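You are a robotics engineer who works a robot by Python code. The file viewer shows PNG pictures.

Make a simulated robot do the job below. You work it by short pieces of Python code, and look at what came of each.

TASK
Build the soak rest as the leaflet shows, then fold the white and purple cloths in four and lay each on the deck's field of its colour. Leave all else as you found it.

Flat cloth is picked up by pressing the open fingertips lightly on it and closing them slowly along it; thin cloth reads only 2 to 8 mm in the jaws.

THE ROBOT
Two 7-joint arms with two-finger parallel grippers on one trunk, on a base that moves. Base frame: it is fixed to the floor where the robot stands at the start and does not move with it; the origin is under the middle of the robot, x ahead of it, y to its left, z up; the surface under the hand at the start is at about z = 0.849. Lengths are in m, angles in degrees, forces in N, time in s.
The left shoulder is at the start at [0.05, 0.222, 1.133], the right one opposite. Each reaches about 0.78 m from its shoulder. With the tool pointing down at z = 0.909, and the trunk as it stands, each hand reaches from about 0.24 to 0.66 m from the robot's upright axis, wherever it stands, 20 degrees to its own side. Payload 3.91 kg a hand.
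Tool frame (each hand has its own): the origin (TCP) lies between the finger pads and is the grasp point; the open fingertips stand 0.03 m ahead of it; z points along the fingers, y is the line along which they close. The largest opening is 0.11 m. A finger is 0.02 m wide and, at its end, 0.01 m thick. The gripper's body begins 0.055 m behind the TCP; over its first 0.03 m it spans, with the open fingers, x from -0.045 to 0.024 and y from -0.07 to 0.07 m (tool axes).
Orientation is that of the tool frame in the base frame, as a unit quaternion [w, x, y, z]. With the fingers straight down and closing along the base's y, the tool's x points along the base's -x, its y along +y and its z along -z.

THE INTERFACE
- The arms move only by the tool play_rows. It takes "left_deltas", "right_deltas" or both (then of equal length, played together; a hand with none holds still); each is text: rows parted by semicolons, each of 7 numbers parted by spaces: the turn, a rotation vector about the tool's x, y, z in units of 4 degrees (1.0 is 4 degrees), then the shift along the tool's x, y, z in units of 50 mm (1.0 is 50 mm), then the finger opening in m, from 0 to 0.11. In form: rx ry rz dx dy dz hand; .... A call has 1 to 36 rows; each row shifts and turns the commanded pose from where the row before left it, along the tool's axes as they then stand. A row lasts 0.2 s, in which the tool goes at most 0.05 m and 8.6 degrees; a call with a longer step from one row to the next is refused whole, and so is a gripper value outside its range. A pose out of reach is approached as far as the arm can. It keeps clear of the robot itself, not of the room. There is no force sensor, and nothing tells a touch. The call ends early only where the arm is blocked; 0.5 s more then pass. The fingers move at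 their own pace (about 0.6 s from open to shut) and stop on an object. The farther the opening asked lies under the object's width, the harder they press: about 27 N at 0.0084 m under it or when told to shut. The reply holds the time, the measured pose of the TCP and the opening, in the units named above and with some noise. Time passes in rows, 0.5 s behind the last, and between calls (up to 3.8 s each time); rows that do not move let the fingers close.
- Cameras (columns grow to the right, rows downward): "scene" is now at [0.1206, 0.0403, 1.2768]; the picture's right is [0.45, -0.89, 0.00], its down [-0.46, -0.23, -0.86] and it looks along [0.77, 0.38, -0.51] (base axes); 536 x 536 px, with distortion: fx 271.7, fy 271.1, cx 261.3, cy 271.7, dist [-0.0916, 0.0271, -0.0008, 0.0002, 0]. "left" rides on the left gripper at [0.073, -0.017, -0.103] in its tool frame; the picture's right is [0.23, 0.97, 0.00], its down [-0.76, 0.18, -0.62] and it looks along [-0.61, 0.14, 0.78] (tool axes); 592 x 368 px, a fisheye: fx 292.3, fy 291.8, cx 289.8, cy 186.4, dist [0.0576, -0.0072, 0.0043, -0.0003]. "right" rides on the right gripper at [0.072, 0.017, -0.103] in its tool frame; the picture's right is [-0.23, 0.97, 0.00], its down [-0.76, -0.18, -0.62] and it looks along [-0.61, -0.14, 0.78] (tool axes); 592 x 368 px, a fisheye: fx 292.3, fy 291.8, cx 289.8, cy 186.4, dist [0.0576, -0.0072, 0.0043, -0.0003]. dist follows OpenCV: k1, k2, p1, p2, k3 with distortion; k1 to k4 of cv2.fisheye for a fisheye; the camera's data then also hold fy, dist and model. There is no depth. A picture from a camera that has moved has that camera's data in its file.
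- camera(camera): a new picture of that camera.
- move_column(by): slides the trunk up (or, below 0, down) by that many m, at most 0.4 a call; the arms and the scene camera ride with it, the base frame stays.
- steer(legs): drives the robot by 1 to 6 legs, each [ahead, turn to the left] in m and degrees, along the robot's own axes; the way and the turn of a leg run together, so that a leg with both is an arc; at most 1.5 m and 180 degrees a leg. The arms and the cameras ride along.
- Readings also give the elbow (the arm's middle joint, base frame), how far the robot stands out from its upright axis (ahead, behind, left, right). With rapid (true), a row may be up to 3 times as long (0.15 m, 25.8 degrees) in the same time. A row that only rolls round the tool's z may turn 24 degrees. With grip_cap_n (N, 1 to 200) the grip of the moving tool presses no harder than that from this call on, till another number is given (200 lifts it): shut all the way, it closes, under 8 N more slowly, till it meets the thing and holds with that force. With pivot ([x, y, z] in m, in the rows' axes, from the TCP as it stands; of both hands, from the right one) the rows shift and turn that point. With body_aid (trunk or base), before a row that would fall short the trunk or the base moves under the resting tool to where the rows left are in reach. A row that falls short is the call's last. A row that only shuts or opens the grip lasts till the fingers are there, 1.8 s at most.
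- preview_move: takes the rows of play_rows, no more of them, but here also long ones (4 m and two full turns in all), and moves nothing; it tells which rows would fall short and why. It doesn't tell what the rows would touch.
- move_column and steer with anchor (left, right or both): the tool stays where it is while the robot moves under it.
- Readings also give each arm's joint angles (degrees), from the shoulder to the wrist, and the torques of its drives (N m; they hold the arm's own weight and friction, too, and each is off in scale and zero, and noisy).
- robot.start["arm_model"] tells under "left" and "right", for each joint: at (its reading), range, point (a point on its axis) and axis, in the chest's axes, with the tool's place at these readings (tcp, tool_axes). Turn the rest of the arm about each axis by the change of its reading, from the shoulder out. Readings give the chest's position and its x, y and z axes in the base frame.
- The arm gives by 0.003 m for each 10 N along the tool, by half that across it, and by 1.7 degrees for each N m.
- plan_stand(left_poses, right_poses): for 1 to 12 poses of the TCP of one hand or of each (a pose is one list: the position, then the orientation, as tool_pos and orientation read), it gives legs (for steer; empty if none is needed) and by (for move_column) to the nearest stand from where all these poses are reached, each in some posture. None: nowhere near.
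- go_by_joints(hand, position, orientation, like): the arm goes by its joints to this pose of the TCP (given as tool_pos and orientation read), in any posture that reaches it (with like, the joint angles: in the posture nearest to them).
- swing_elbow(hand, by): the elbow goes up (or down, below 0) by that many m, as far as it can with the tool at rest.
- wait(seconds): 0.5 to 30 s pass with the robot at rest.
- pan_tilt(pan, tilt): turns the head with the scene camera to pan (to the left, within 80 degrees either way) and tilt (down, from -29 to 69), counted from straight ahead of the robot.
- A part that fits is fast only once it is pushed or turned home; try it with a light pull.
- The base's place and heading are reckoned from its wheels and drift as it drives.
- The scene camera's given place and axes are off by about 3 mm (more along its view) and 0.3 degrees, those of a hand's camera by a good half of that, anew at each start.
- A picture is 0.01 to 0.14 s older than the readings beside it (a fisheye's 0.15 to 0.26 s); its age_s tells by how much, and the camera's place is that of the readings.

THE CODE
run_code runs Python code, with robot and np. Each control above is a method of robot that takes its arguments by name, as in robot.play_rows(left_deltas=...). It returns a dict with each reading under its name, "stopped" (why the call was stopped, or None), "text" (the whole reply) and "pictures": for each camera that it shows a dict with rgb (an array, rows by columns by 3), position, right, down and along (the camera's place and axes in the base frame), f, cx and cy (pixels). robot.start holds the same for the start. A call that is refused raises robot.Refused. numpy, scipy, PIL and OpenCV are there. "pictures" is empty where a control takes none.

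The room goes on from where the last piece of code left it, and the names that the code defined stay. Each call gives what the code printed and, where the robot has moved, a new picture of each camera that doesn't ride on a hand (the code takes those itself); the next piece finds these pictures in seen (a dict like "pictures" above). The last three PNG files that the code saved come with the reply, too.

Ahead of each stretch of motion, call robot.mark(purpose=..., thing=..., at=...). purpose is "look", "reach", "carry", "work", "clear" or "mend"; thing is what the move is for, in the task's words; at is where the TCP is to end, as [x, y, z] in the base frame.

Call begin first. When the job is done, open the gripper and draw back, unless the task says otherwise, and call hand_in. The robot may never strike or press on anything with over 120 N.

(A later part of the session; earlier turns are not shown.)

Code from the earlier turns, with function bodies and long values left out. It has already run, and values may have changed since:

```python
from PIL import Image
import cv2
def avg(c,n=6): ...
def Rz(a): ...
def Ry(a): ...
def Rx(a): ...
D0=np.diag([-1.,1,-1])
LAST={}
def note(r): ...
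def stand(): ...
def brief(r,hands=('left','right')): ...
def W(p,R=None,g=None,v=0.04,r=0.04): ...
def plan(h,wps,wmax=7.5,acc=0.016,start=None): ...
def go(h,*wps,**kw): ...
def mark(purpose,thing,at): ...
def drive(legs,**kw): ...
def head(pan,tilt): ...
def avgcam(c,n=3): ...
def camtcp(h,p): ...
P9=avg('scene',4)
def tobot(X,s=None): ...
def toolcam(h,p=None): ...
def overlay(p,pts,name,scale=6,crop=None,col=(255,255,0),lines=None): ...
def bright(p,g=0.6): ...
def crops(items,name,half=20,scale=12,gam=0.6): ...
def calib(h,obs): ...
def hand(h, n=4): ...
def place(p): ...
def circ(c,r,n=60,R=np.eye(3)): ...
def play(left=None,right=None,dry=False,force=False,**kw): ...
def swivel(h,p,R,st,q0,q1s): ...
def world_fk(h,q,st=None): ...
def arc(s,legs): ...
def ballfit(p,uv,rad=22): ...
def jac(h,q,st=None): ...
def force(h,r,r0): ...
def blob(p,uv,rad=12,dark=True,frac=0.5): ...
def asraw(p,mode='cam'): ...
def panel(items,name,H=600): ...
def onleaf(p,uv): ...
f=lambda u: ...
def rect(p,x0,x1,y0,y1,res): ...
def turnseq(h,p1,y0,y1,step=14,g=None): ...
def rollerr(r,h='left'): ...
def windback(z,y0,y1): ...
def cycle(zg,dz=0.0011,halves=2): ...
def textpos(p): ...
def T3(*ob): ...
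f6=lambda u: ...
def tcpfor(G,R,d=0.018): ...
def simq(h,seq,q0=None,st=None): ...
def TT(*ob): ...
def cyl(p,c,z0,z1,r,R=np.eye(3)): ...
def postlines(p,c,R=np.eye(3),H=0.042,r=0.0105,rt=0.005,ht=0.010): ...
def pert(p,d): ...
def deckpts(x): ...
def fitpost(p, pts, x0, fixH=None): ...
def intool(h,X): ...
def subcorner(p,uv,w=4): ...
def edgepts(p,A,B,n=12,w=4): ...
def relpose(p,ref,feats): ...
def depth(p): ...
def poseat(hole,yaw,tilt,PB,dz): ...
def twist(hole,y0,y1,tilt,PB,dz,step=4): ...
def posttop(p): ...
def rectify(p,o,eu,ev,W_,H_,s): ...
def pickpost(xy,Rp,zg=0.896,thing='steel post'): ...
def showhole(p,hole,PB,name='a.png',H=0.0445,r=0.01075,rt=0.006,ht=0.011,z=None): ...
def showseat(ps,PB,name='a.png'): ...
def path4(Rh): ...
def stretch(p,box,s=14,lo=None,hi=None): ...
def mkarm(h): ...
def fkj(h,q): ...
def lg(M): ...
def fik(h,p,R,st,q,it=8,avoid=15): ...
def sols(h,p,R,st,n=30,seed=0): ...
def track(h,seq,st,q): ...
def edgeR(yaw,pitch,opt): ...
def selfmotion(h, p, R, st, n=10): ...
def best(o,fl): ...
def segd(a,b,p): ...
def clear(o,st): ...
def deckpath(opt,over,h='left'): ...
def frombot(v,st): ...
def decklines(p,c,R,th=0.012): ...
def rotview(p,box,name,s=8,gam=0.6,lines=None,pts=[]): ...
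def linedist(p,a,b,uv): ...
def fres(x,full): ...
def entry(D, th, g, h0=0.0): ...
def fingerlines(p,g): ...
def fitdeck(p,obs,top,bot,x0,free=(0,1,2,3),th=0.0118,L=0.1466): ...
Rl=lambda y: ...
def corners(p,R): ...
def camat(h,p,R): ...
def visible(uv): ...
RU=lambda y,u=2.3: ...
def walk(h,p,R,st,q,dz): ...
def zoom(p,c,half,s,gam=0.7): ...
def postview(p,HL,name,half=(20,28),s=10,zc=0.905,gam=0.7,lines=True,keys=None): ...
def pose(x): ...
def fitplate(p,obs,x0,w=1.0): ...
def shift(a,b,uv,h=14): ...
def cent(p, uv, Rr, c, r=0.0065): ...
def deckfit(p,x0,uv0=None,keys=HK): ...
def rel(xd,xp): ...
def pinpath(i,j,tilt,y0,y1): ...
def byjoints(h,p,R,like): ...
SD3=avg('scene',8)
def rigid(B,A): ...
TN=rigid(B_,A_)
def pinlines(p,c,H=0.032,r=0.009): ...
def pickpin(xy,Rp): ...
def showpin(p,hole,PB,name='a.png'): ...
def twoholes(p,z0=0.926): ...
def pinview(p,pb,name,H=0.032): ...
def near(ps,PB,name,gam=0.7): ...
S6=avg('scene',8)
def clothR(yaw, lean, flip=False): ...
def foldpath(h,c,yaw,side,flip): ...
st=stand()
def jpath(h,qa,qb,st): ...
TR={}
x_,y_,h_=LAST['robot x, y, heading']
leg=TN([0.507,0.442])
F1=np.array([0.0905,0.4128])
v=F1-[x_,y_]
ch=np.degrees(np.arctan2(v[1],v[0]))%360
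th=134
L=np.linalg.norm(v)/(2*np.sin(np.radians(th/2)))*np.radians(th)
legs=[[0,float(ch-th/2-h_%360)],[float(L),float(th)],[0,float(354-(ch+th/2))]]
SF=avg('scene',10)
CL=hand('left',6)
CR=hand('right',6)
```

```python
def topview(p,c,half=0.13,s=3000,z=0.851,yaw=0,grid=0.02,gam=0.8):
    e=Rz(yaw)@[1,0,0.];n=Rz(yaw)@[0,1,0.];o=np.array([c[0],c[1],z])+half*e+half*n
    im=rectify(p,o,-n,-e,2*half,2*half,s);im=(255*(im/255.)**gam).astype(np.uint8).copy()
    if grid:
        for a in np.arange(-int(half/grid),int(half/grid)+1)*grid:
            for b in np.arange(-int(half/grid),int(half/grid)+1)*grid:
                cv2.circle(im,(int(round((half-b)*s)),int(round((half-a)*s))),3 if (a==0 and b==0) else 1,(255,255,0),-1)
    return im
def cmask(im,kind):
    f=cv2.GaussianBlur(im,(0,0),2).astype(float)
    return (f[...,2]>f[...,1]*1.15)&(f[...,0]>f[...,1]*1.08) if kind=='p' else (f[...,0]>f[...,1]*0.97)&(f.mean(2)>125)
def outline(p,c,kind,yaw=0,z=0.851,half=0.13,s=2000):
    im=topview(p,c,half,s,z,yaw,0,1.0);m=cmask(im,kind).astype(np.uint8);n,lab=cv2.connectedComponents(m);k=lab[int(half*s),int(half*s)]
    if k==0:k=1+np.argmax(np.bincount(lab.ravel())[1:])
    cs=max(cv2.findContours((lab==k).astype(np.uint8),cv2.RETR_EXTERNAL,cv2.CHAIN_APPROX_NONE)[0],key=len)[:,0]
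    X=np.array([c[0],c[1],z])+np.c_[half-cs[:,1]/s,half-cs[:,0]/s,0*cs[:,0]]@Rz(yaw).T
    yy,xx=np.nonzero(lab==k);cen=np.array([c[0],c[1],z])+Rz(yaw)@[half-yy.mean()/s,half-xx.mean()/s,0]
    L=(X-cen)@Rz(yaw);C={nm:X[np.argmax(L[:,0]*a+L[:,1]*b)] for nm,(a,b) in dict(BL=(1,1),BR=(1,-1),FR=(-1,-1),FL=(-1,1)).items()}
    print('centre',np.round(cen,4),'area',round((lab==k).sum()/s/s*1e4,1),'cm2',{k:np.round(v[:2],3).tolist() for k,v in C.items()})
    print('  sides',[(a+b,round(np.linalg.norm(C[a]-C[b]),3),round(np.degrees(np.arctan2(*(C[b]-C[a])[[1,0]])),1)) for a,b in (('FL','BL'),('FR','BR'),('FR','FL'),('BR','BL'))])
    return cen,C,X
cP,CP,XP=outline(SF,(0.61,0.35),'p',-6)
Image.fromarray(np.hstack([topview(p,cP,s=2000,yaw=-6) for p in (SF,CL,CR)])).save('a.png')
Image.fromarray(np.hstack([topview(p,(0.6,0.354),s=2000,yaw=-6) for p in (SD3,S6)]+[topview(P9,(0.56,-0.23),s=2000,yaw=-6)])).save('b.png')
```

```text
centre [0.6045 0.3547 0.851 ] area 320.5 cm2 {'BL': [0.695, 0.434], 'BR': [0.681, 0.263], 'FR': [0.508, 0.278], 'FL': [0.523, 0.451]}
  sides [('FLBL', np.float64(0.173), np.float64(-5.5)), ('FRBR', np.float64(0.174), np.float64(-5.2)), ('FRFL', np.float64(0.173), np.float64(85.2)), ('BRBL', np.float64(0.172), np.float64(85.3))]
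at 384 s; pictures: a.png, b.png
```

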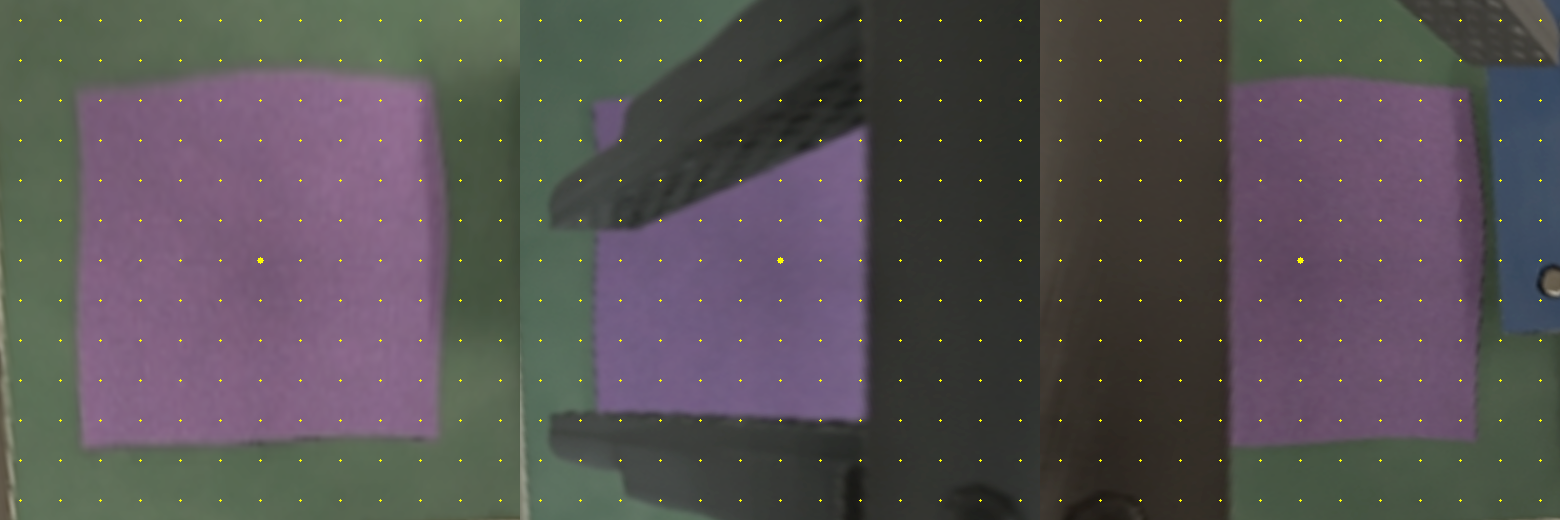

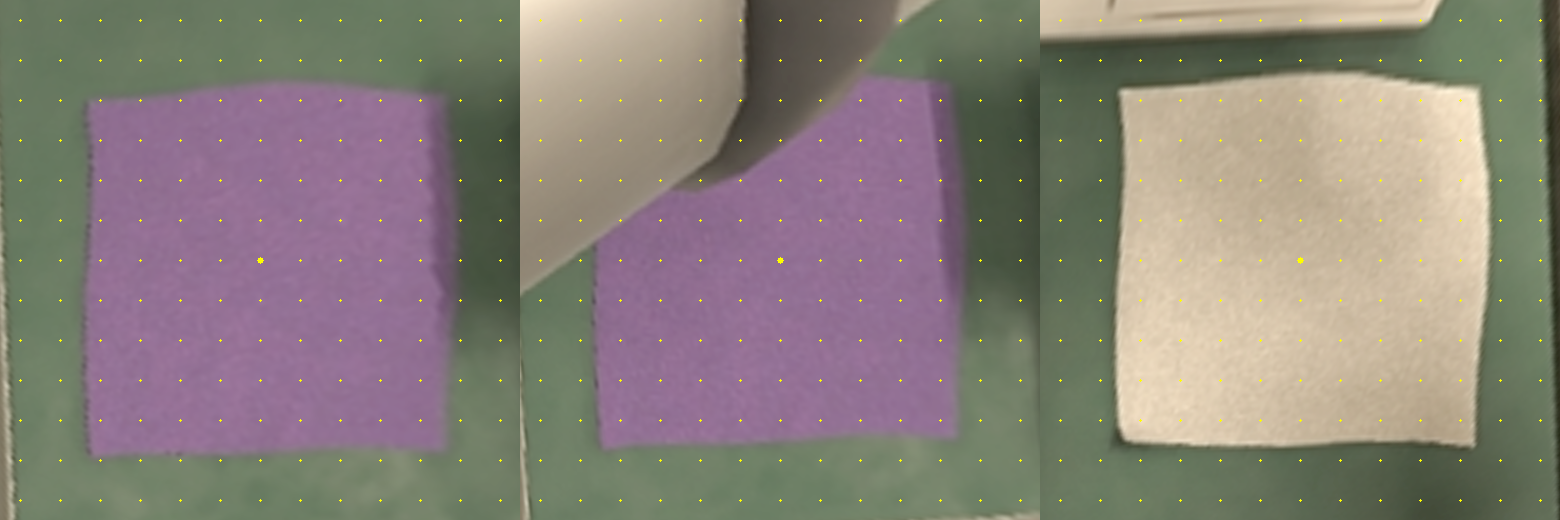

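```python
YW=-5.3;eP=Rz(YW)@[1,0,0.];nP=Rz(YW)@[0,1,0.];cP0=np.array([0.6015,0.3555,0.849])
SIDE={'left':1,'right':-1}
def cpose(h,c,a,z,lean,half=0.071,yaw=None):
    yaw=YW if yaw is None else yaw
    R=clothR(yaw,lean,h=='right');return np.array(c)+Rz(yaw)@[a,SIDE[h]*half,z]-0.03*R[:,2],R
sq={h:plan(h,[W(cpose(h,cP0,0,0.075,0,0.08)[0],cpose(h,cP0,0,0,0)[1],0.04,v=0.035,r=0.03),W(cpose(h,cP0,0,0.012,0)[0],None,0.04,v=0.02)]) for h in SIDE}
print([len(v) for v in sq.values()])
mark('reach','purple cloth',cpose('left',cP0,0,0,0)[0])
r=play(**sq);rf=dict(r)
C1L=hand('left',6);C1R=hand('right',6)
def both(a,b,name,box=(130,0,470,230),gam=0.7,H=560): panel([(a,box,gam),(b,box,gam)],name,H=H)
both(C1L,C1R,'a.png')
Image.fromarray(np.hstack([topview(p,cP0,s=3000,yaw=YW) for p in (C1L,C1R)])).save('b.png')
```

```text
[9, 10]
t 386.2 stopped None stand [ 0.0962  0.4023 -6.1479  1.213 ]
  left [0.6069 0.4255 0.8903] err mm [-1.2 -0.7 -0.7] rot [0.  0.  0.3] grip 0.0397 q [71.1, 18.7, -85.5, 72.6, 73.3, -83.1, -34.7] tq [10.08, -0.2, 7.59, 2.1, -0.1, 0.02, 0.03] elbow [0.4505, 0.6643, 1.1183]
  right [0.5942 0.2846 0.8885] err mm [-0.7 -0.2 -2.5] rot [0.3 0.2 0.1] grip 0.0404 q [71.2, 16.1, -85.7, 70.0, 73.5, -82.8, -36.7] tq [11.56, -1.68, 3.51, 0.99, -0.02, 0.06, 0.02] elbow [0.3903, 0.0841, 1.1225]
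at 386 s; pictures: scene, a.png, b.png
```

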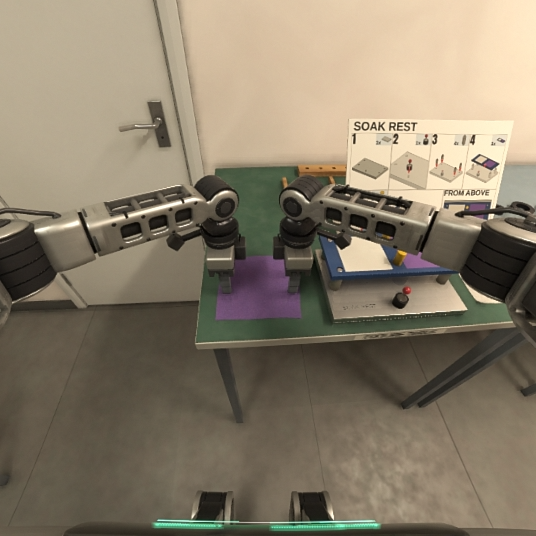

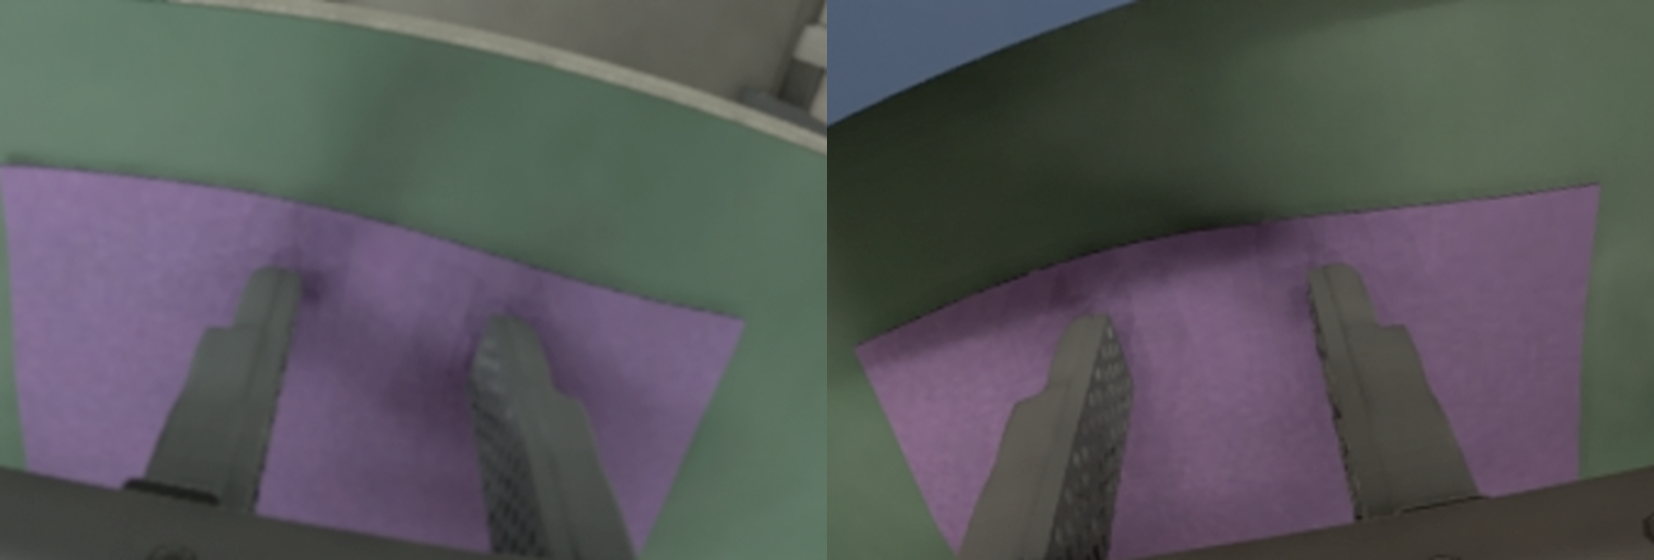

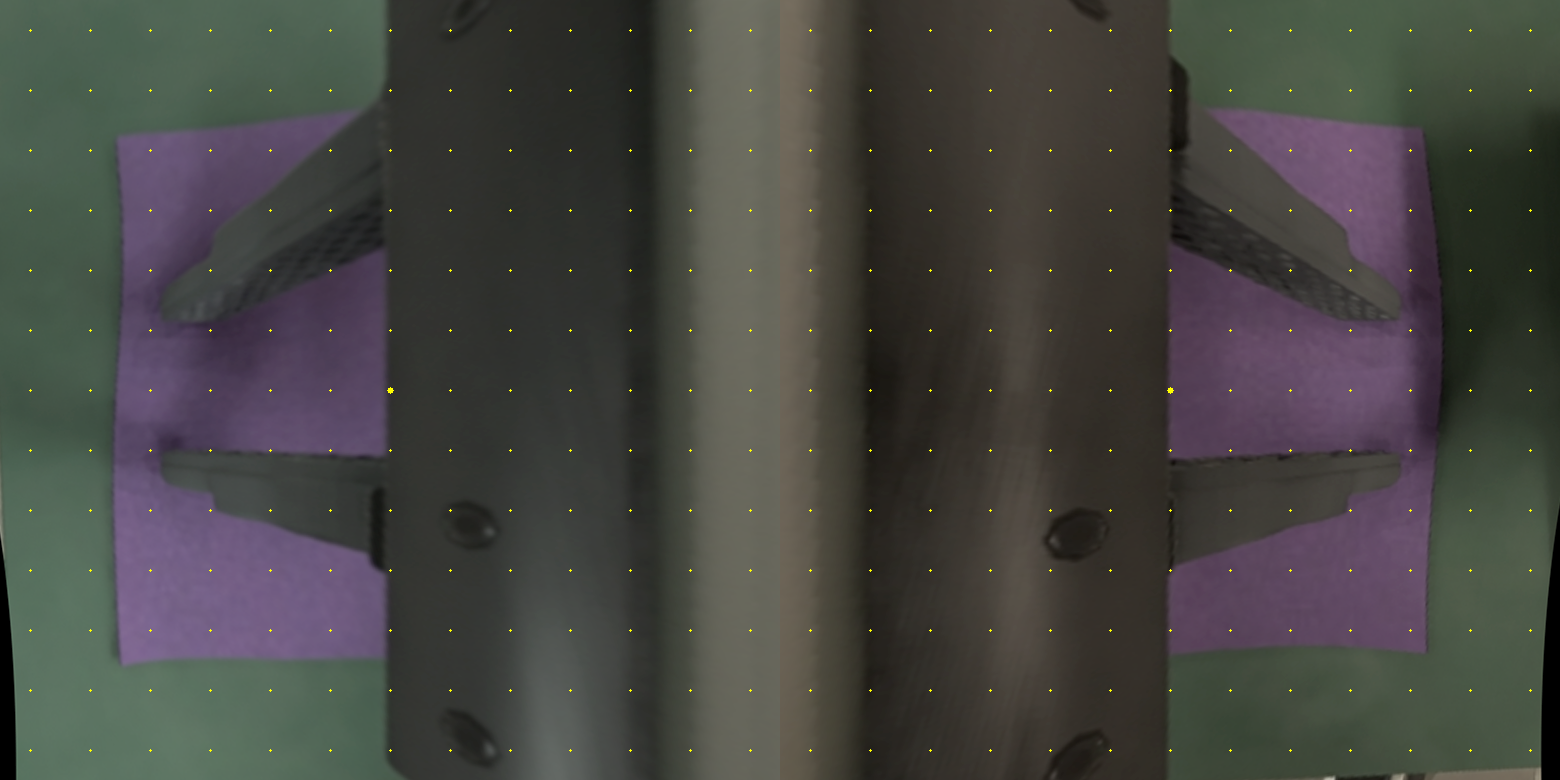

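```python
A0={'left':-0.002,'right':0.0005};Z0={'left':0.0,'right':0.0015}
sq={h:plan(h,[W(cpose(h,cP0,A0[h],Z0[h],0,0.072)[0],None,0.04,v=0.005)]) for h in SIDE}
r=play(**sq)
for h in SIDE: print(h,force(h,r,rf))
C2L=hand('left',6);C2R=hand('right',6);both(C2L,C2R,'a.png')
```

```text
t 387.1 stopped None stand [ 0.0961  0.4027 -6.1422  1.2127]
  left [0.6071 0.427  0.8821] err mm [ 0.9 -0.4  3.1] rot [-0.  -0.2  0.3] grip 0.0397 q [70.1, 18.6, -85.7, 72.0, 72.6, -82.1, -35.0] tq [8.37, -1.12, 5.39, 1.06, -0.21, 0.23, -0.06] elbow [0.4462, 0.6621, 1.1136]
  right [0.5956 0.2843 0.8824] err mm [0.3 0.5 1.9] rot [ 0.3 -0.   0.2] grip 0.0404 q [70.5, 15.6, -85.9, 68.8, 73.1, -81.9, -37.3] tq [10.47, -1.49, 3.1, 1.12, 0.04, -0.12, 0.05] elbow [0.3908, 0.0831, 1.1181]
left [ 2.5152 -2.2622 -7.0793]
right [-1.3271 -0.2972 -1.2212]
at 387 s; pictures: scene, a.png
```

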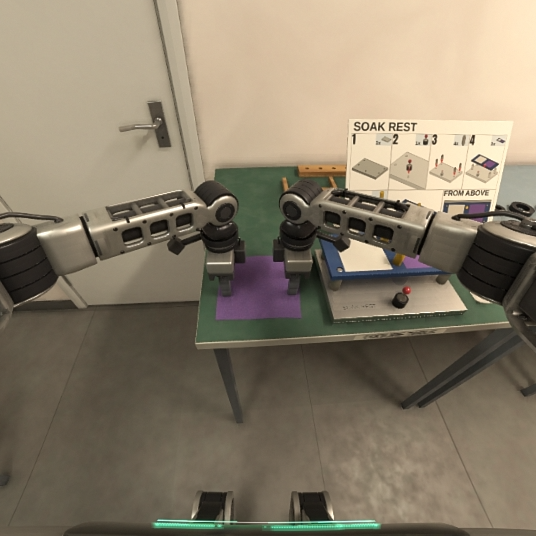

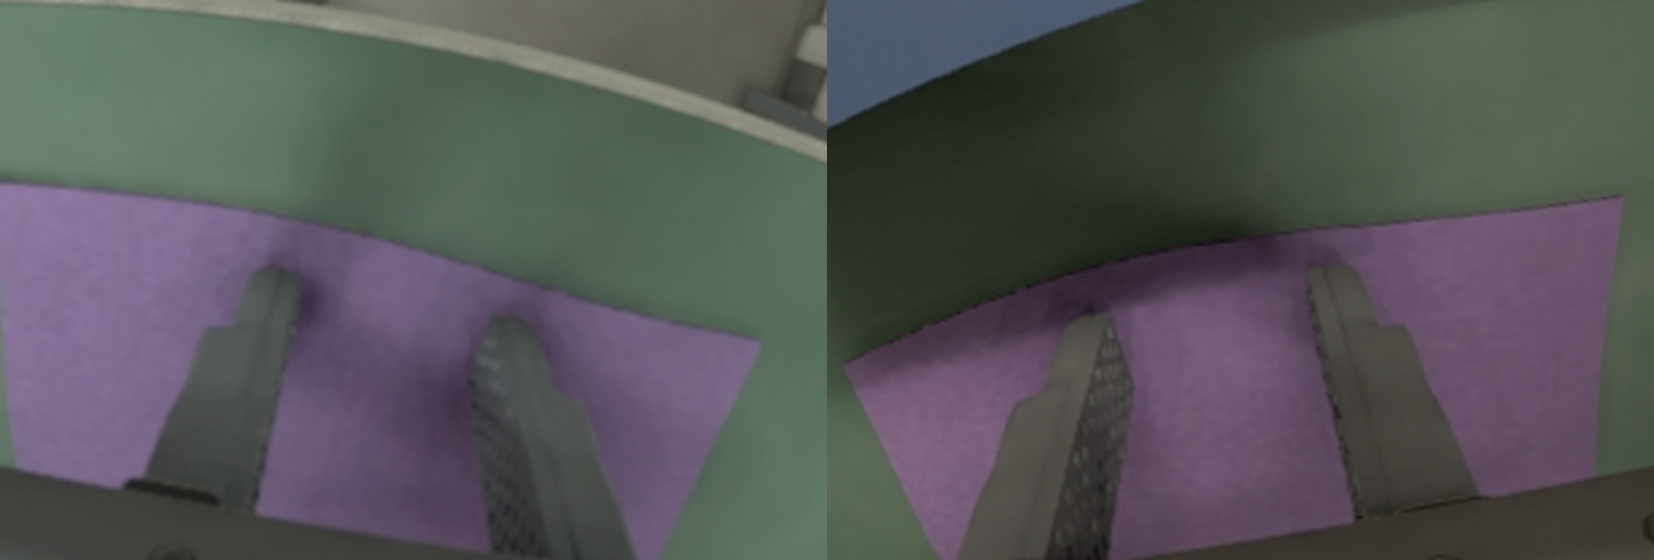

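```python
Z0={'left':0.001,'right':0.001}
mark('work','purple cloth',cpose('left',cP0,A0['left'],0.001,0,0.072)[0])
gs=[0.035,0.030,0.025,0.020,0.015,0.010,0.005,0.0]
r=play(**{h:[cpose(h,cP0,A0[h],Z0[h],0,0.072)+(g,) for g in gs] for h in SIDE})
C3L=hand('left',6);C3R=hand('right',6);both(C3L,C3R,'a.png')
S7=avg('scene',6);panel([(S7,(190,230,330,340),0.8)],'b.png',H=770)
```

```text
t 390.0 stopped None stand [ 0.0962  0.4027 -6.1479  1.2125]
  left [0.6049 0.4262 0.8819] err mm [-1.3 -1.2  1.9] rot [-0.3  0.2  0. ] grip 0.0031 q [70.0, 18.6, -85.5, 72.1, 72.8, -82.2, -35.2] tq [8.91, 0.07, 5.64, 1.26, -0.34, -0.11, -0.02] elbow [0.4502, 0.6631, 1.1181]
  right [0.5937 0.2837 0.8811] err mm [-1.6 -0.1  1.1] rot [ 0.1 -0.1  0.2] grip 0.0029 q [70.5, 15.4, -85.9, 68.8, 72.9, -82.1, -37.2] tq [10.25, -0.14, 2.85, 0.97, -0.1, -0.28, 0.04] elbow [0.3903, 0.0851, 1.1146]
at 390 s; pictures: scene, a.png, b.png
```

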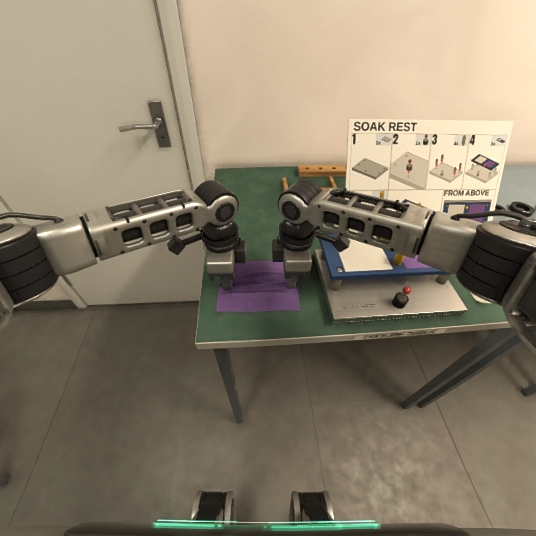

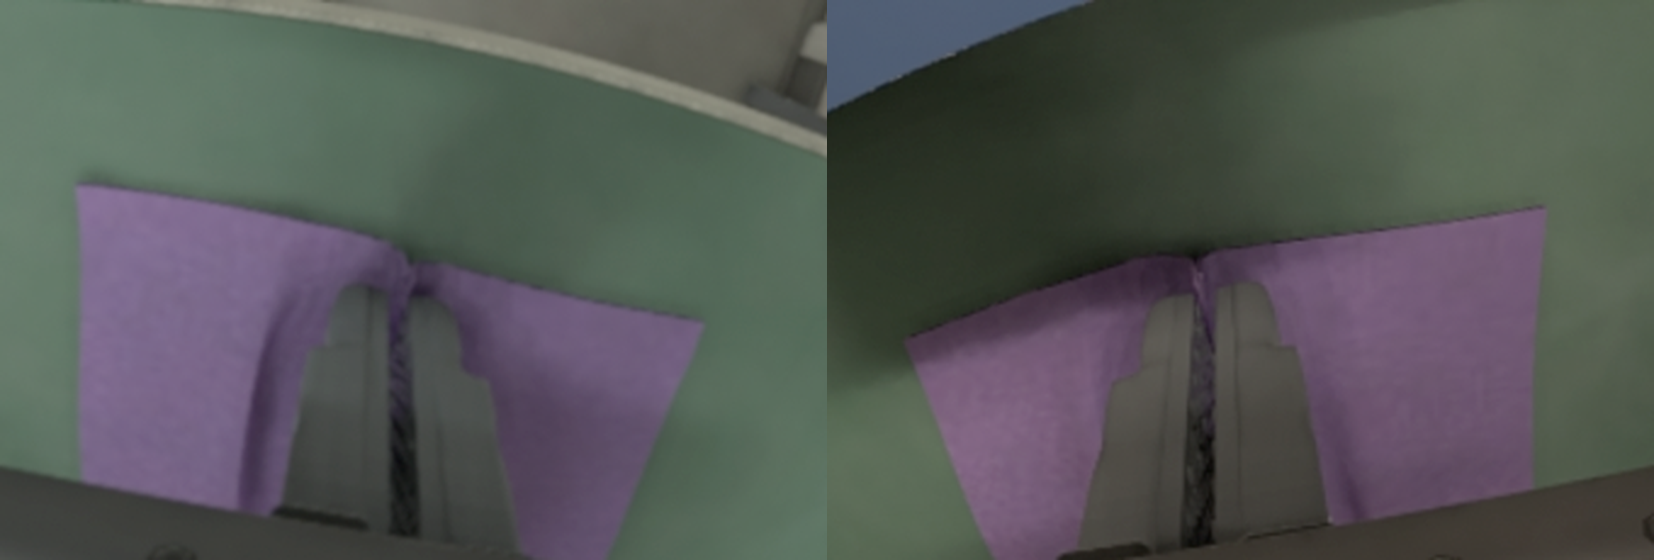

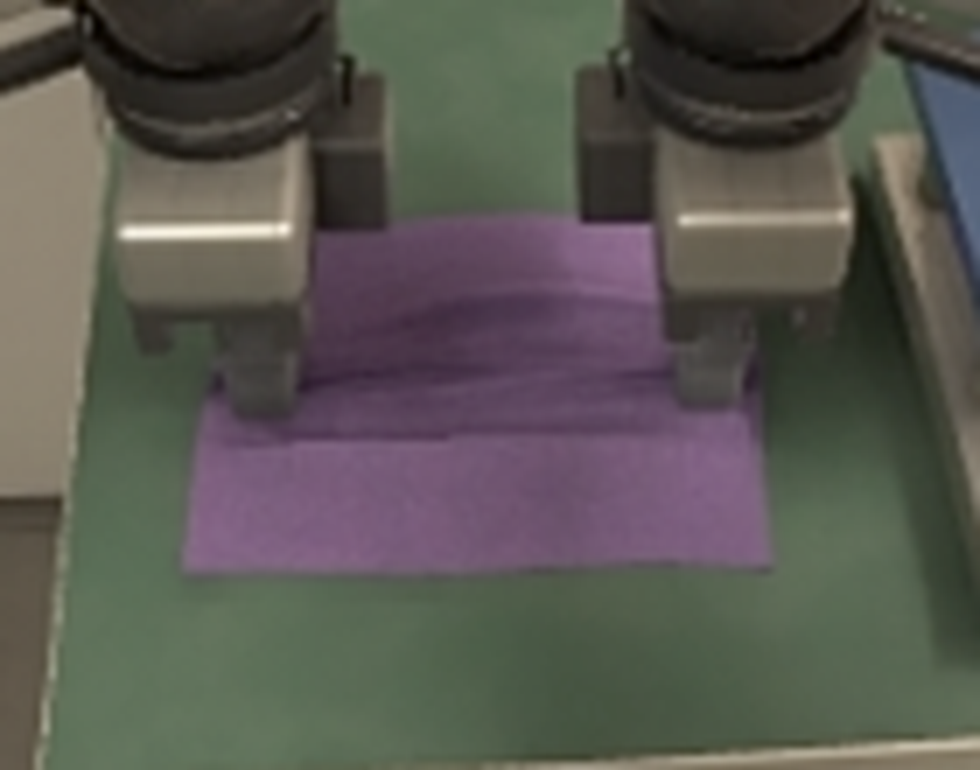

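```python
mark('work','purple cloth',cpose('left',cP0,0.035,0.085,0,0.0735)[0])
sq={h:plan(h,[W(cpose(h,cP0,A0[h]+0.004,0.04,0,0.073)[0],v=0.012,r=0.015),W(cpose(h,cP0,A0[h]+0.035,0.085,0,0.0735)[0],v=0.014)],acc=0.005) for h in SIDE}
r=play(**sq)
r=note(robot.wait(seconds=0.5))
C4L=hand('left',6);C4R=hand('right',6);both(C4L,C4R,'a.png',box=(170,0,430,200))
S8=avg('scene',6);panel([(S8,(190,200,330,320),0.8)],'b.png',H=840)
```

```text
t 392.5 stopped None stand [ 0.0959  0.4021 -6.1479  1.2121]
  left [0.6406 0.4234 0.9638] err mm [-0.5 -2.2 -0.2] rot [-0.3  0.2  0. ] grip 0.0031 q [78.0, 15.9, -80.7, 65.9, 77.2, -90.5, -40.2] tq [11.2, 1.36, 6.22, 0.57, -0.87, -0.52, -0.02] elbow [0.4624, 0.6493, 1.1557]
  right [0.6296 0.2797 0.9636] err mm [-0.5  0.7 -0.4] rot [0.4 0.1 0.3] grip 0.0026 q [78.3, 12.8, -81.0, 62.5, 77.2, -90.2, -42.5] tq [12.84, 1.81, 3.29, 0.06, -0.53, -0.91, 0.08] elbow [0.4039, 0.0963, 1.1562]
at 394 s; pictures: scene, a.png, b.png
```

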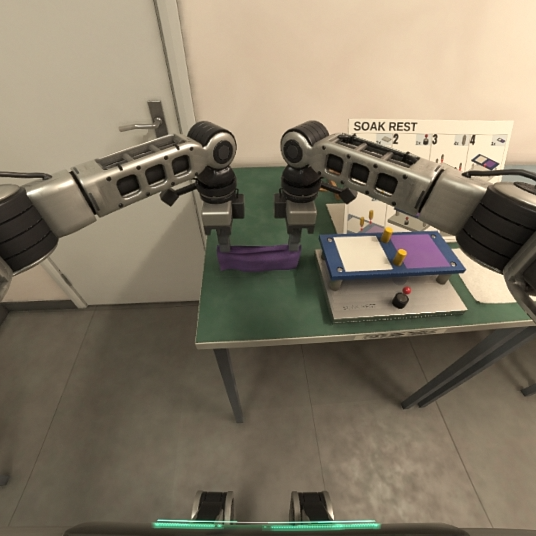

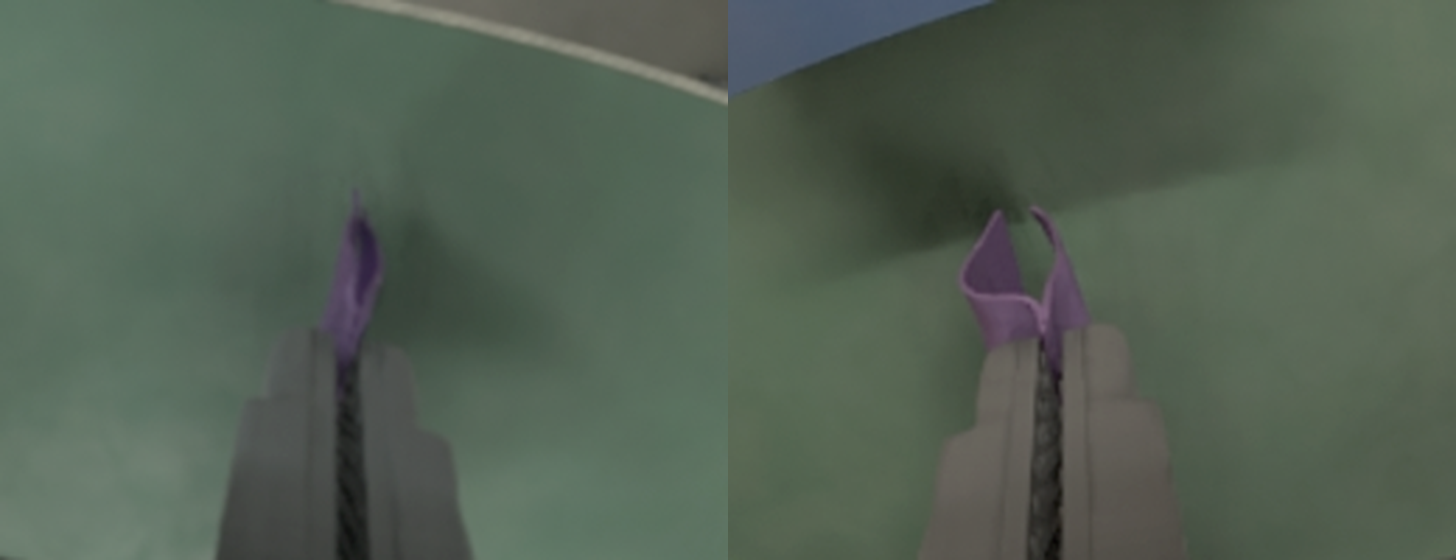

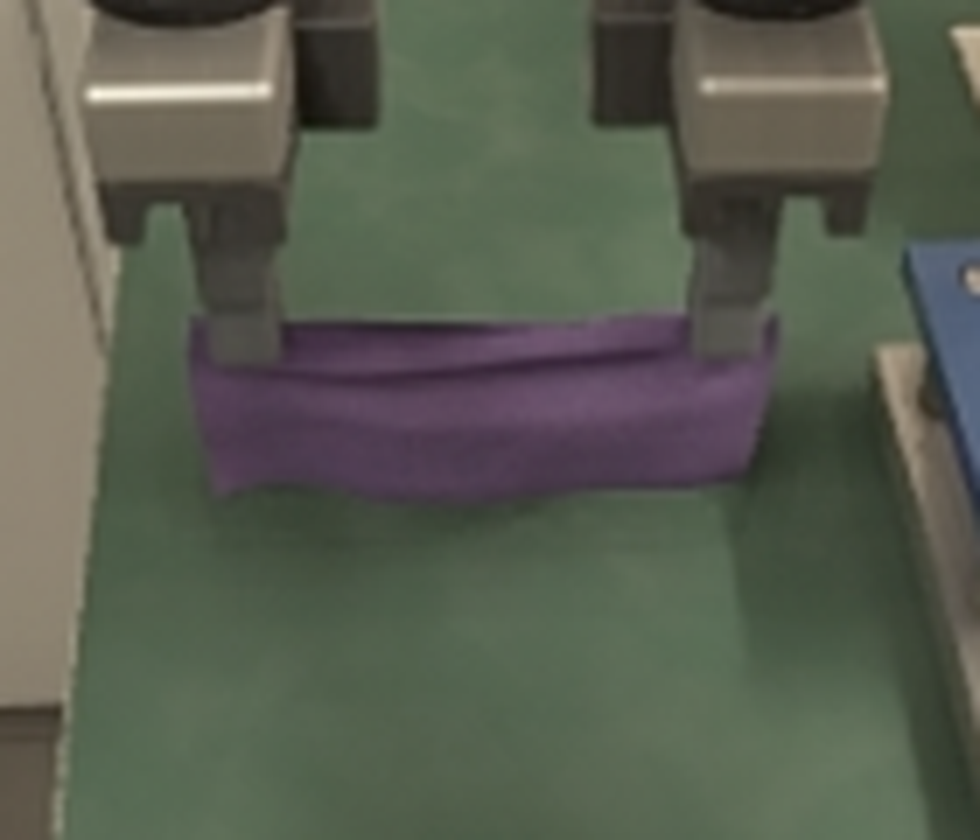

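```python
def cp2(h,c,yaw,a,z,lean,half,tilt=0):
    s=SIDE[h];R=Rz(yaw)@Ry(-lean)@Rx(-s*tilt)@Rz(-90*s)@D0
    return np.array([c[0],c[1],0.849])+Rz(yaw)@[a,s*half,z]-0.03*R[:,2],R
def pair(keys,start=None,wmax=6,acc=0.006,v=0.015):
    # keys: (cx,cy,yaw,a,z,lean,half,tilt,g); both hands stay on the same time base
    K=np.array(keys,float);seg=[]
    for a,b in zip(K,K[1:]):
        d=max(max(np.linalg.norm(cp2(h,a[:2],*a[2:8])[0]-cp2(h,b[:2],*b[2:8])[0])/v,np.degrees(np.linalg.norm(lg(cp2(h,a[:2],*a[2:8])[1].T@cp2(h,b[:2],*b[2:8])[1])))/wmax) for h in SIDE);seg.append(max(d,0.3))
    T=np.r_[0,np.cumsum(seg)]
    from scipy.interpolate import PchipInterpolator
    f=PchipInterpolator(T,K);n=int(np.ceil(T[-1]))+2
    w=np.ones(n);w[0]=w[-1]=0.35;w[1]=w[-2]=min(0.75,w[1]);t=np.cumsum(w)/w.sum()*T[-1]
    return {h:[cp2(h,k[:2],*k[2:8])+(k[8],) for k in f(t)] for h in SIDE}
def simpair(sq,st=None,q0=None,show=True):
    st=st or stand();out={};O={}
    for h in sq:
        o=track(h,sq[h],st,(q0 or {}).get(h,LAST[h+'_joint angles']));Q=np.array([x[0] for x in o]);out[h]=Q[-1];O[h]=o
        if show: print('  ',h,len(o),'err',round(max(x[1] for x in o),4),'marg',round(min(x[3] for x in o)),'min',np.round(Q.min(0)).astype(int),'max',np.round(Q.max(0)).astype(int),'wrist r',round(min(np.linalg.norm(tobot(x[2][5],st)[:2]) for x in o),2))
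    if show and len(O)==2:
        dm=min(min(segd(a[2][i],a[2][j],b[2][k]) for i,j in ((3,5),) for k in (3,5)) for A,B in ((O['left'],O['right']),(O['right'],O['left'])) for a,b in zip(A,B));print('   forearm gap',round(dm,3))
    return out
k0=(*cP0[:2],YW,0.034,0.085,0,0.0735,0,0)
for rot,cs in ((-45,(0.575,0.355)),(-60,(0.575,0.355))):
    y1=YW+rot;print(rot)
    sq=pair([k0,(*cs,y1,0.075,0.09,0,0.0735,0,0),(*cs,y1,0.06,0.068,5,0.0735,0,0),(*cs,y1,0.02,0.042,20,0.0735,0,0),(*cs,y1,-0.032,0.008,35,0.0735,0,0)])
    q1=simpair(sq)
    sq2=pair([(*cs,y1,-0.032,0.008,35,0.0735,0,0),(*cs,y1,-0.06,0.06,30,0.08,5,0.03),(*cs,y1+45,-0.0,0.08,10,0.06,20,0.03),(*cs,y1+90,0,0.04,0,0.025,28,0.03),(*cs,y1+90,0,0.0,0,0.022,28,0.03)])
    q2=simpair(sq2,q0=q1);print('   ',{h:np.round(v).astype(int).tolist() for h,v in q2.items()})
# does the robot accept the two hands this close together? (preview only)
for half,t in ((0.022,22),(0.022,28),(0.022,35)):
    s=pair([k0,(*cP0[:2],YW,-0.03,0.085,0,half,t,0)],v=0.04);print(half,t,play(**s,dry=True)[:0])
```

```text
-45
   left 20 err 0.0 marg 13 min [  60  -10  -83   24   54  -90 -100] max [ 83  40 -81  99  79 -47 -46] wrist r 0.45
   right 20 err 0.0 marg 11 min [  71    3 -105   64   47 -104  -38] max [ 78  26 -78  98  77 -91  51] wrist r 0.32
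   forearm gap 0.143
   left 26 err 0.0 marg 37 min [ 56  30 -83  98  47 -70 -79] max [ 71  46 -78 107  76 -48  29] wrist r 0.4
   right 26 err 0.0 marg 11 min [  73    2 -106   39   49 -104 -106] max [ 86  36 -92 117 112 -57  58] wrist r 0.29
   forearm gap 0.152
    {'left': [56, 30, -80, 101, 47, -62, 29], 'right': [73, 5, -94, 39, 111, -81, -106]}
-60
   left 23 err 0.0012 marg 2 min [  59  -21  -83    8   73  -90 -121] max [ 84  37 -79  87  80 -47 -45] wrist r 0.5
   right 23 err 0.0 marg 11 min [  72   -6 -108   64   58 -104  -38] max [ 78  28 -77  95  77 -91  63] wrist r 0.35
   forearm gap 0.122
   left 26 err 0.0 marg 42 min [  58   32  -81   87   60  -71 -107] max [ 71  41 -76 102  86 -48   7] wrist r 0.43
   right 26 err 0.0 marg 12 min [  74   -7 -108   55   59 -103  -87] max [ 90  35 -96 115 113 -53  69] wrist r 0.31
   forearm gap 0.148
    {'left': [58, 32, -81, 97, 60, -58, 6], 'right': [74, 14, -97, 55, 112, -69, -87]}
6 rows; every row is in reach
0.022 22 
7 rows; every row is in reach
0.022 28 
8 rows; every row is in reach
0.022 35
at 394 s; pictures: scene
```

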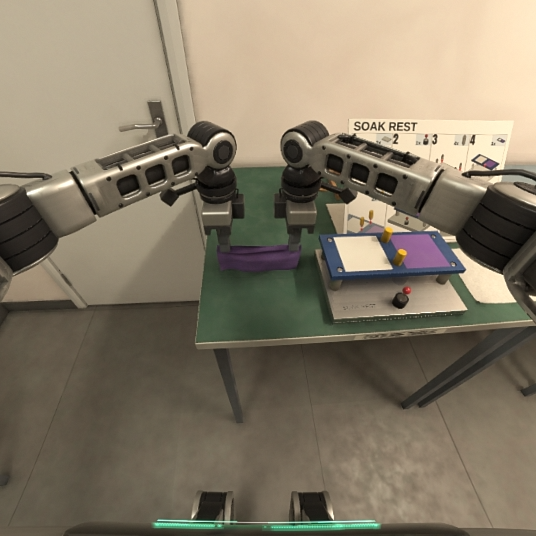

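```python
import inspect
p=avg('scene',4);L=hand('left');R_=hand('right')
from PIL import Image
Image.fromarray(cv2.resize(p['rgb'],None,fx=2,fy=2,interpolation=cv2.INTER_CUBIC)).save('s.png')
both(L,R_,'h.png',box=(0,0,592,368),H=420)
```

```text
at 394 s; pictures: s.png, h.png
```

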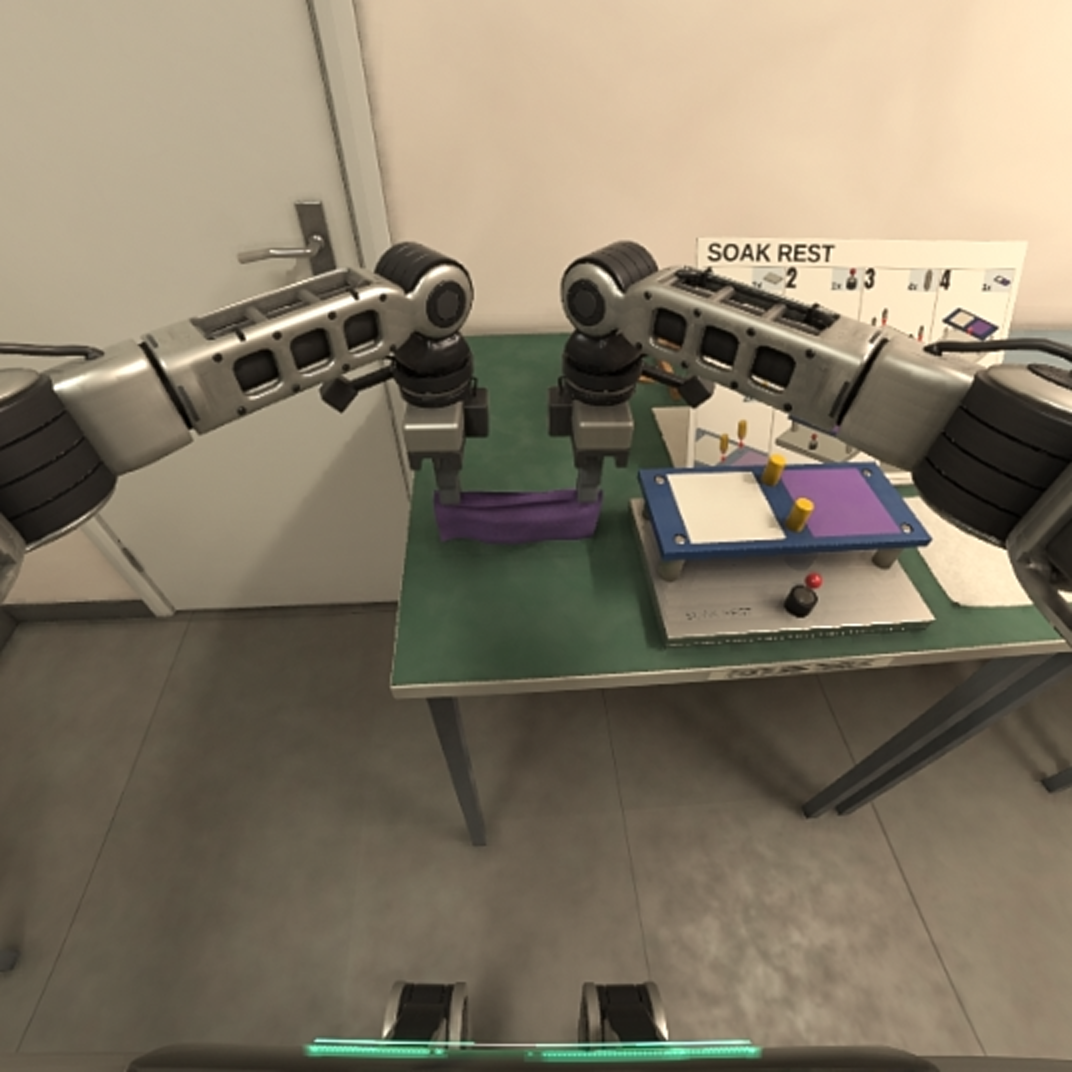

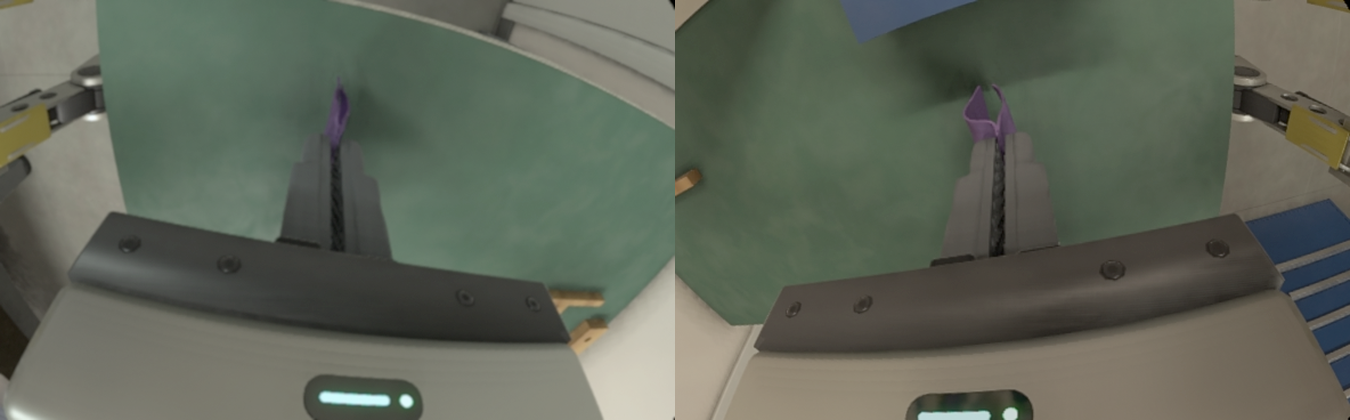

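```python
y1=YW-45;cs=(0.575,0.355)
ks=[k0,(*cs,y1,0.075,0.09,0,0.0735,0,0),(*cs,y1,0.06,0.068,5,0.0735,0,0),(*cs,y1,0.02,0.042,20,0.0735,0,0),(*cs,y1,-0.032,0.008,35,0.0735,0,0)]
sq=pair(ks,v=0.012,wmax=5);print(len(sq['left']))
mark('work','purple cloth',sq['left'][-1][0])
r=play(**sq);brief(r);k0=ks[-1]
p=avg('scene',4);L=hand('left');R_=hand('right')
Image.fromarray(cv2.resize(p['rgb'][150:400,100:400],None,fx=3.5,fy=3.5,interpolation=cv2.INTER_CUBIC)).save('s.png')
both(L,R_,'h.png',box=(100,0,500,260),H=460)
```

```text
24
t 398.8 stopped None stand [ 0.0957  0.4022 -6.1422  1.2126]
  left [0.5989 0.4387 0.881 ] err mm [-1.2 -1.1 -0.6] rot [-0.3  0.1  0.1] grip 0.003 q [59.5, 40.4, -83.3, 98.8, 53.5, -46.8, -69.6] tq [8.4, 2.4, 8.03, 1.07, -0.77, 0.13, -0.07] elbow [0.3938, 0.7704, 1.0952]
  right [0.4879 0.3454 0.883 ] err mm [ 0.9 -0.5  1.4] rot [ 0.3 -0.4 -0.1] grip 0.0025 q [69.0, 3.4, -102.7, 94.4, 44.6, -105.3, 49.3] tq [8.1, -2.65, 3.24, 1.63, 0.16, -1.41, 0.05] elbow [0.3988, 0.1469, 1.0999]
t 398.8 stopped None stand [ 0.0957  0.4022 -6.1422  1.2126]
  left [0.5989 0.4387 0.881 ] err mm [-1.2 -1.1 -0.6] rot [-0.3  0.1  0.1] grip 0.003 q [59.5, 40.4, -83.3, 98.8, 53.5, -46.8, -69.6] tq [8.4, 2.4, 8.03, 1.07, -0.77, 0.13, -0.07] elbow [0.3938, 0.7704, 1.0952]
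  right [0.4879 0.3454 0.883 ] err mm [ 0.9 -0.5  1.4] rot [ 0.3 -0.4 -0.1] grip 0.0025 q [69.0, 3.4, -102.7, 94.4, 44.6, -105.3, 49.3] tq [8.1, -2.65, 3.24, 1.63, 0.16, -1.41, 0.05] elbow [0.3988, 0.1469, 1.0999]
at 399 s; pictures: scene, s.png, h.png
```

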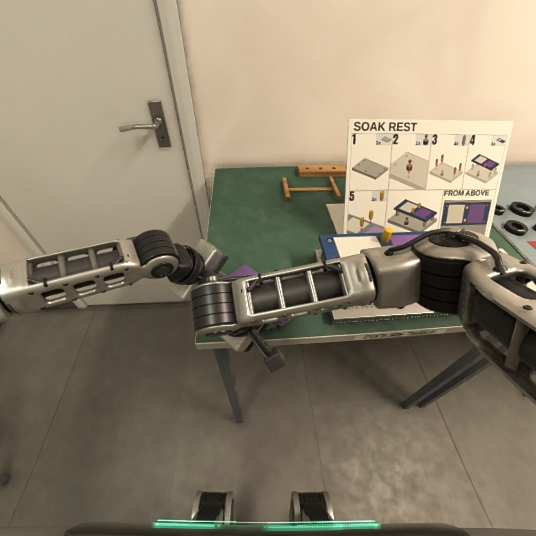

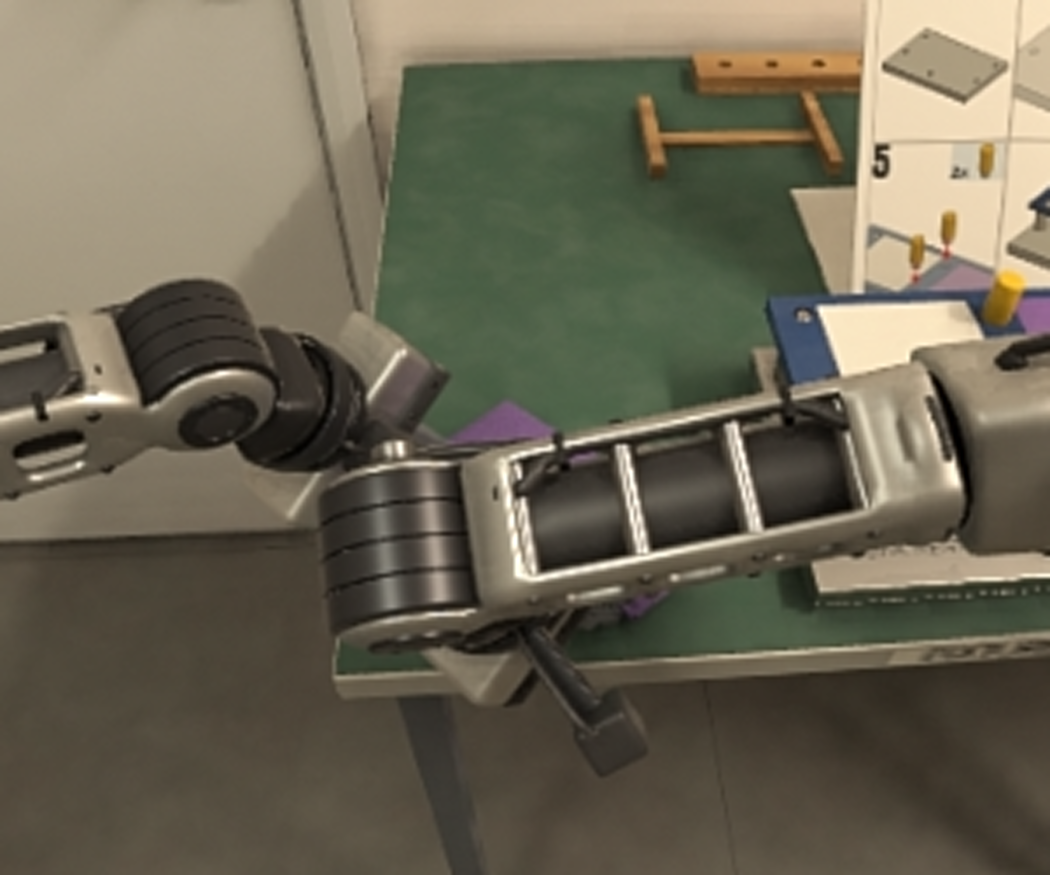

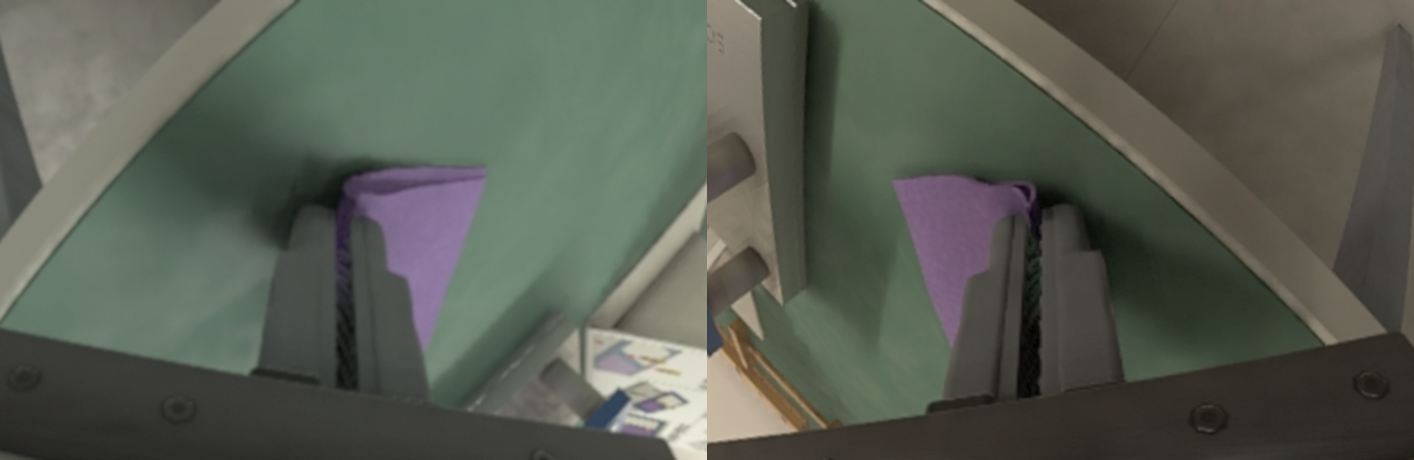

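```python
ka=(*cs,y1,-0.034,0.013,35,0.0735,0,0.02)
sqa={h:[cp2(h,cs,y1,-0.0325,0.009,35,0.0735,0)+(0.008,),cp2(h,cs,y1,-0.033,0.011,35,0.0735,0)+(0.015,),cp2(h,cs,y1,-0.034,0.013,35,0.0735,0)+(0.02,)] for h in SIDE}
ks=[ka,(*cs,y1,-0.048,0.034,34,0.075,1,.026),(*cs,y1+6,-0.05,0.065,28,0.078,6,.03),(*cs,y1+45,0,0.085,8,0.062,20,.03)]
sqb=pair(ks,v=0.015,wmax=6)
sq={h:sqa[h]+sqb[h] for h in SIDE};print(len(sq['left']))
simpair(sq)
mark('clear','purple cloth',sq['left'][-1][0])
r=play(**sq);k0=ks[-1]
p=avg('scene',6);L=hand('left');R_=hand('right')
Image.fromarray(cv2.resize(p['rgb'][150:400,100:400],None,fx=3.5,fy=3.5,interpolation=cv2.INTER_CUBIC)).save('s.png')
both(L,R_,'h.png',box=(100,0,500,260),H=460)
cen,C,X=outline(p,cs,'p',y1)
Image.fromarray(topview(p,cs,0.13,3000,0.851,y1)).save('t.png')
```

```text
18
   left 18 err 0.0 marg 40 min [ 60  36 -83  98  54 -72 -72] max [ 70  44 -77 104  77 -47 -31] wrist r 0.45
   right 18 err 0.0 marg 10 min [  70    1 -107   95   47 -105  -31] max [ 86  37 -97 119  88 -59  55] wrist r 0.3
   forearm gap 0.147
t 402.8 stopped None stand [ 0.096   0.4015 -6.1479  1.214 ]
  left [0.5784 0.4266 0.9622] err mm [ 0.6 -0.7  0.3] rot [0.2 0.1 0. ] grip 0.0299 q [69.9, 35.4, -77.3, 97.4, 77.2, -71.7, -31.2] tq [9.48, 0.38, 8.23, 2.25, 0.02, 0.27, -0.07] elbow [0.4251, 0.7486, 1.131]
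  right [0.5657 0.2829 0.9605] err mm [ 1.3 -0.5 -1.4] rot [ 0.1 -0.1  0.1] grip 0.0297 q [84.2, 34.8, -96.3, 96.1, 87.4, -59.7, -31.4] tq [10.66, -0.19, 4.55, 0.65, -0.04, 0.37, 0.11] elbow [0.3551, -0.0072, 1.1847]
centre [0.5761 0.3476 0.851 ] area 144.7 cm2 {'BL': [0.669, 0.38], 'BR': [0.531, 0.268], 'FR': [0.485, 0.328], 'FL': [0.624, 0.437]}
  sides [('FLBL', np.float64(0.072), np.float64(-51.5)), ('FRBR', np.float64(0.076), np.float64(-52.2)), ('FRFL', np.float64(0.177), np.float64(38.1)), ('BRBL', np.float64(0.178), np.float64(39.2))]
at 403 s; pictures: scene, s.png, h.png, t.png
```

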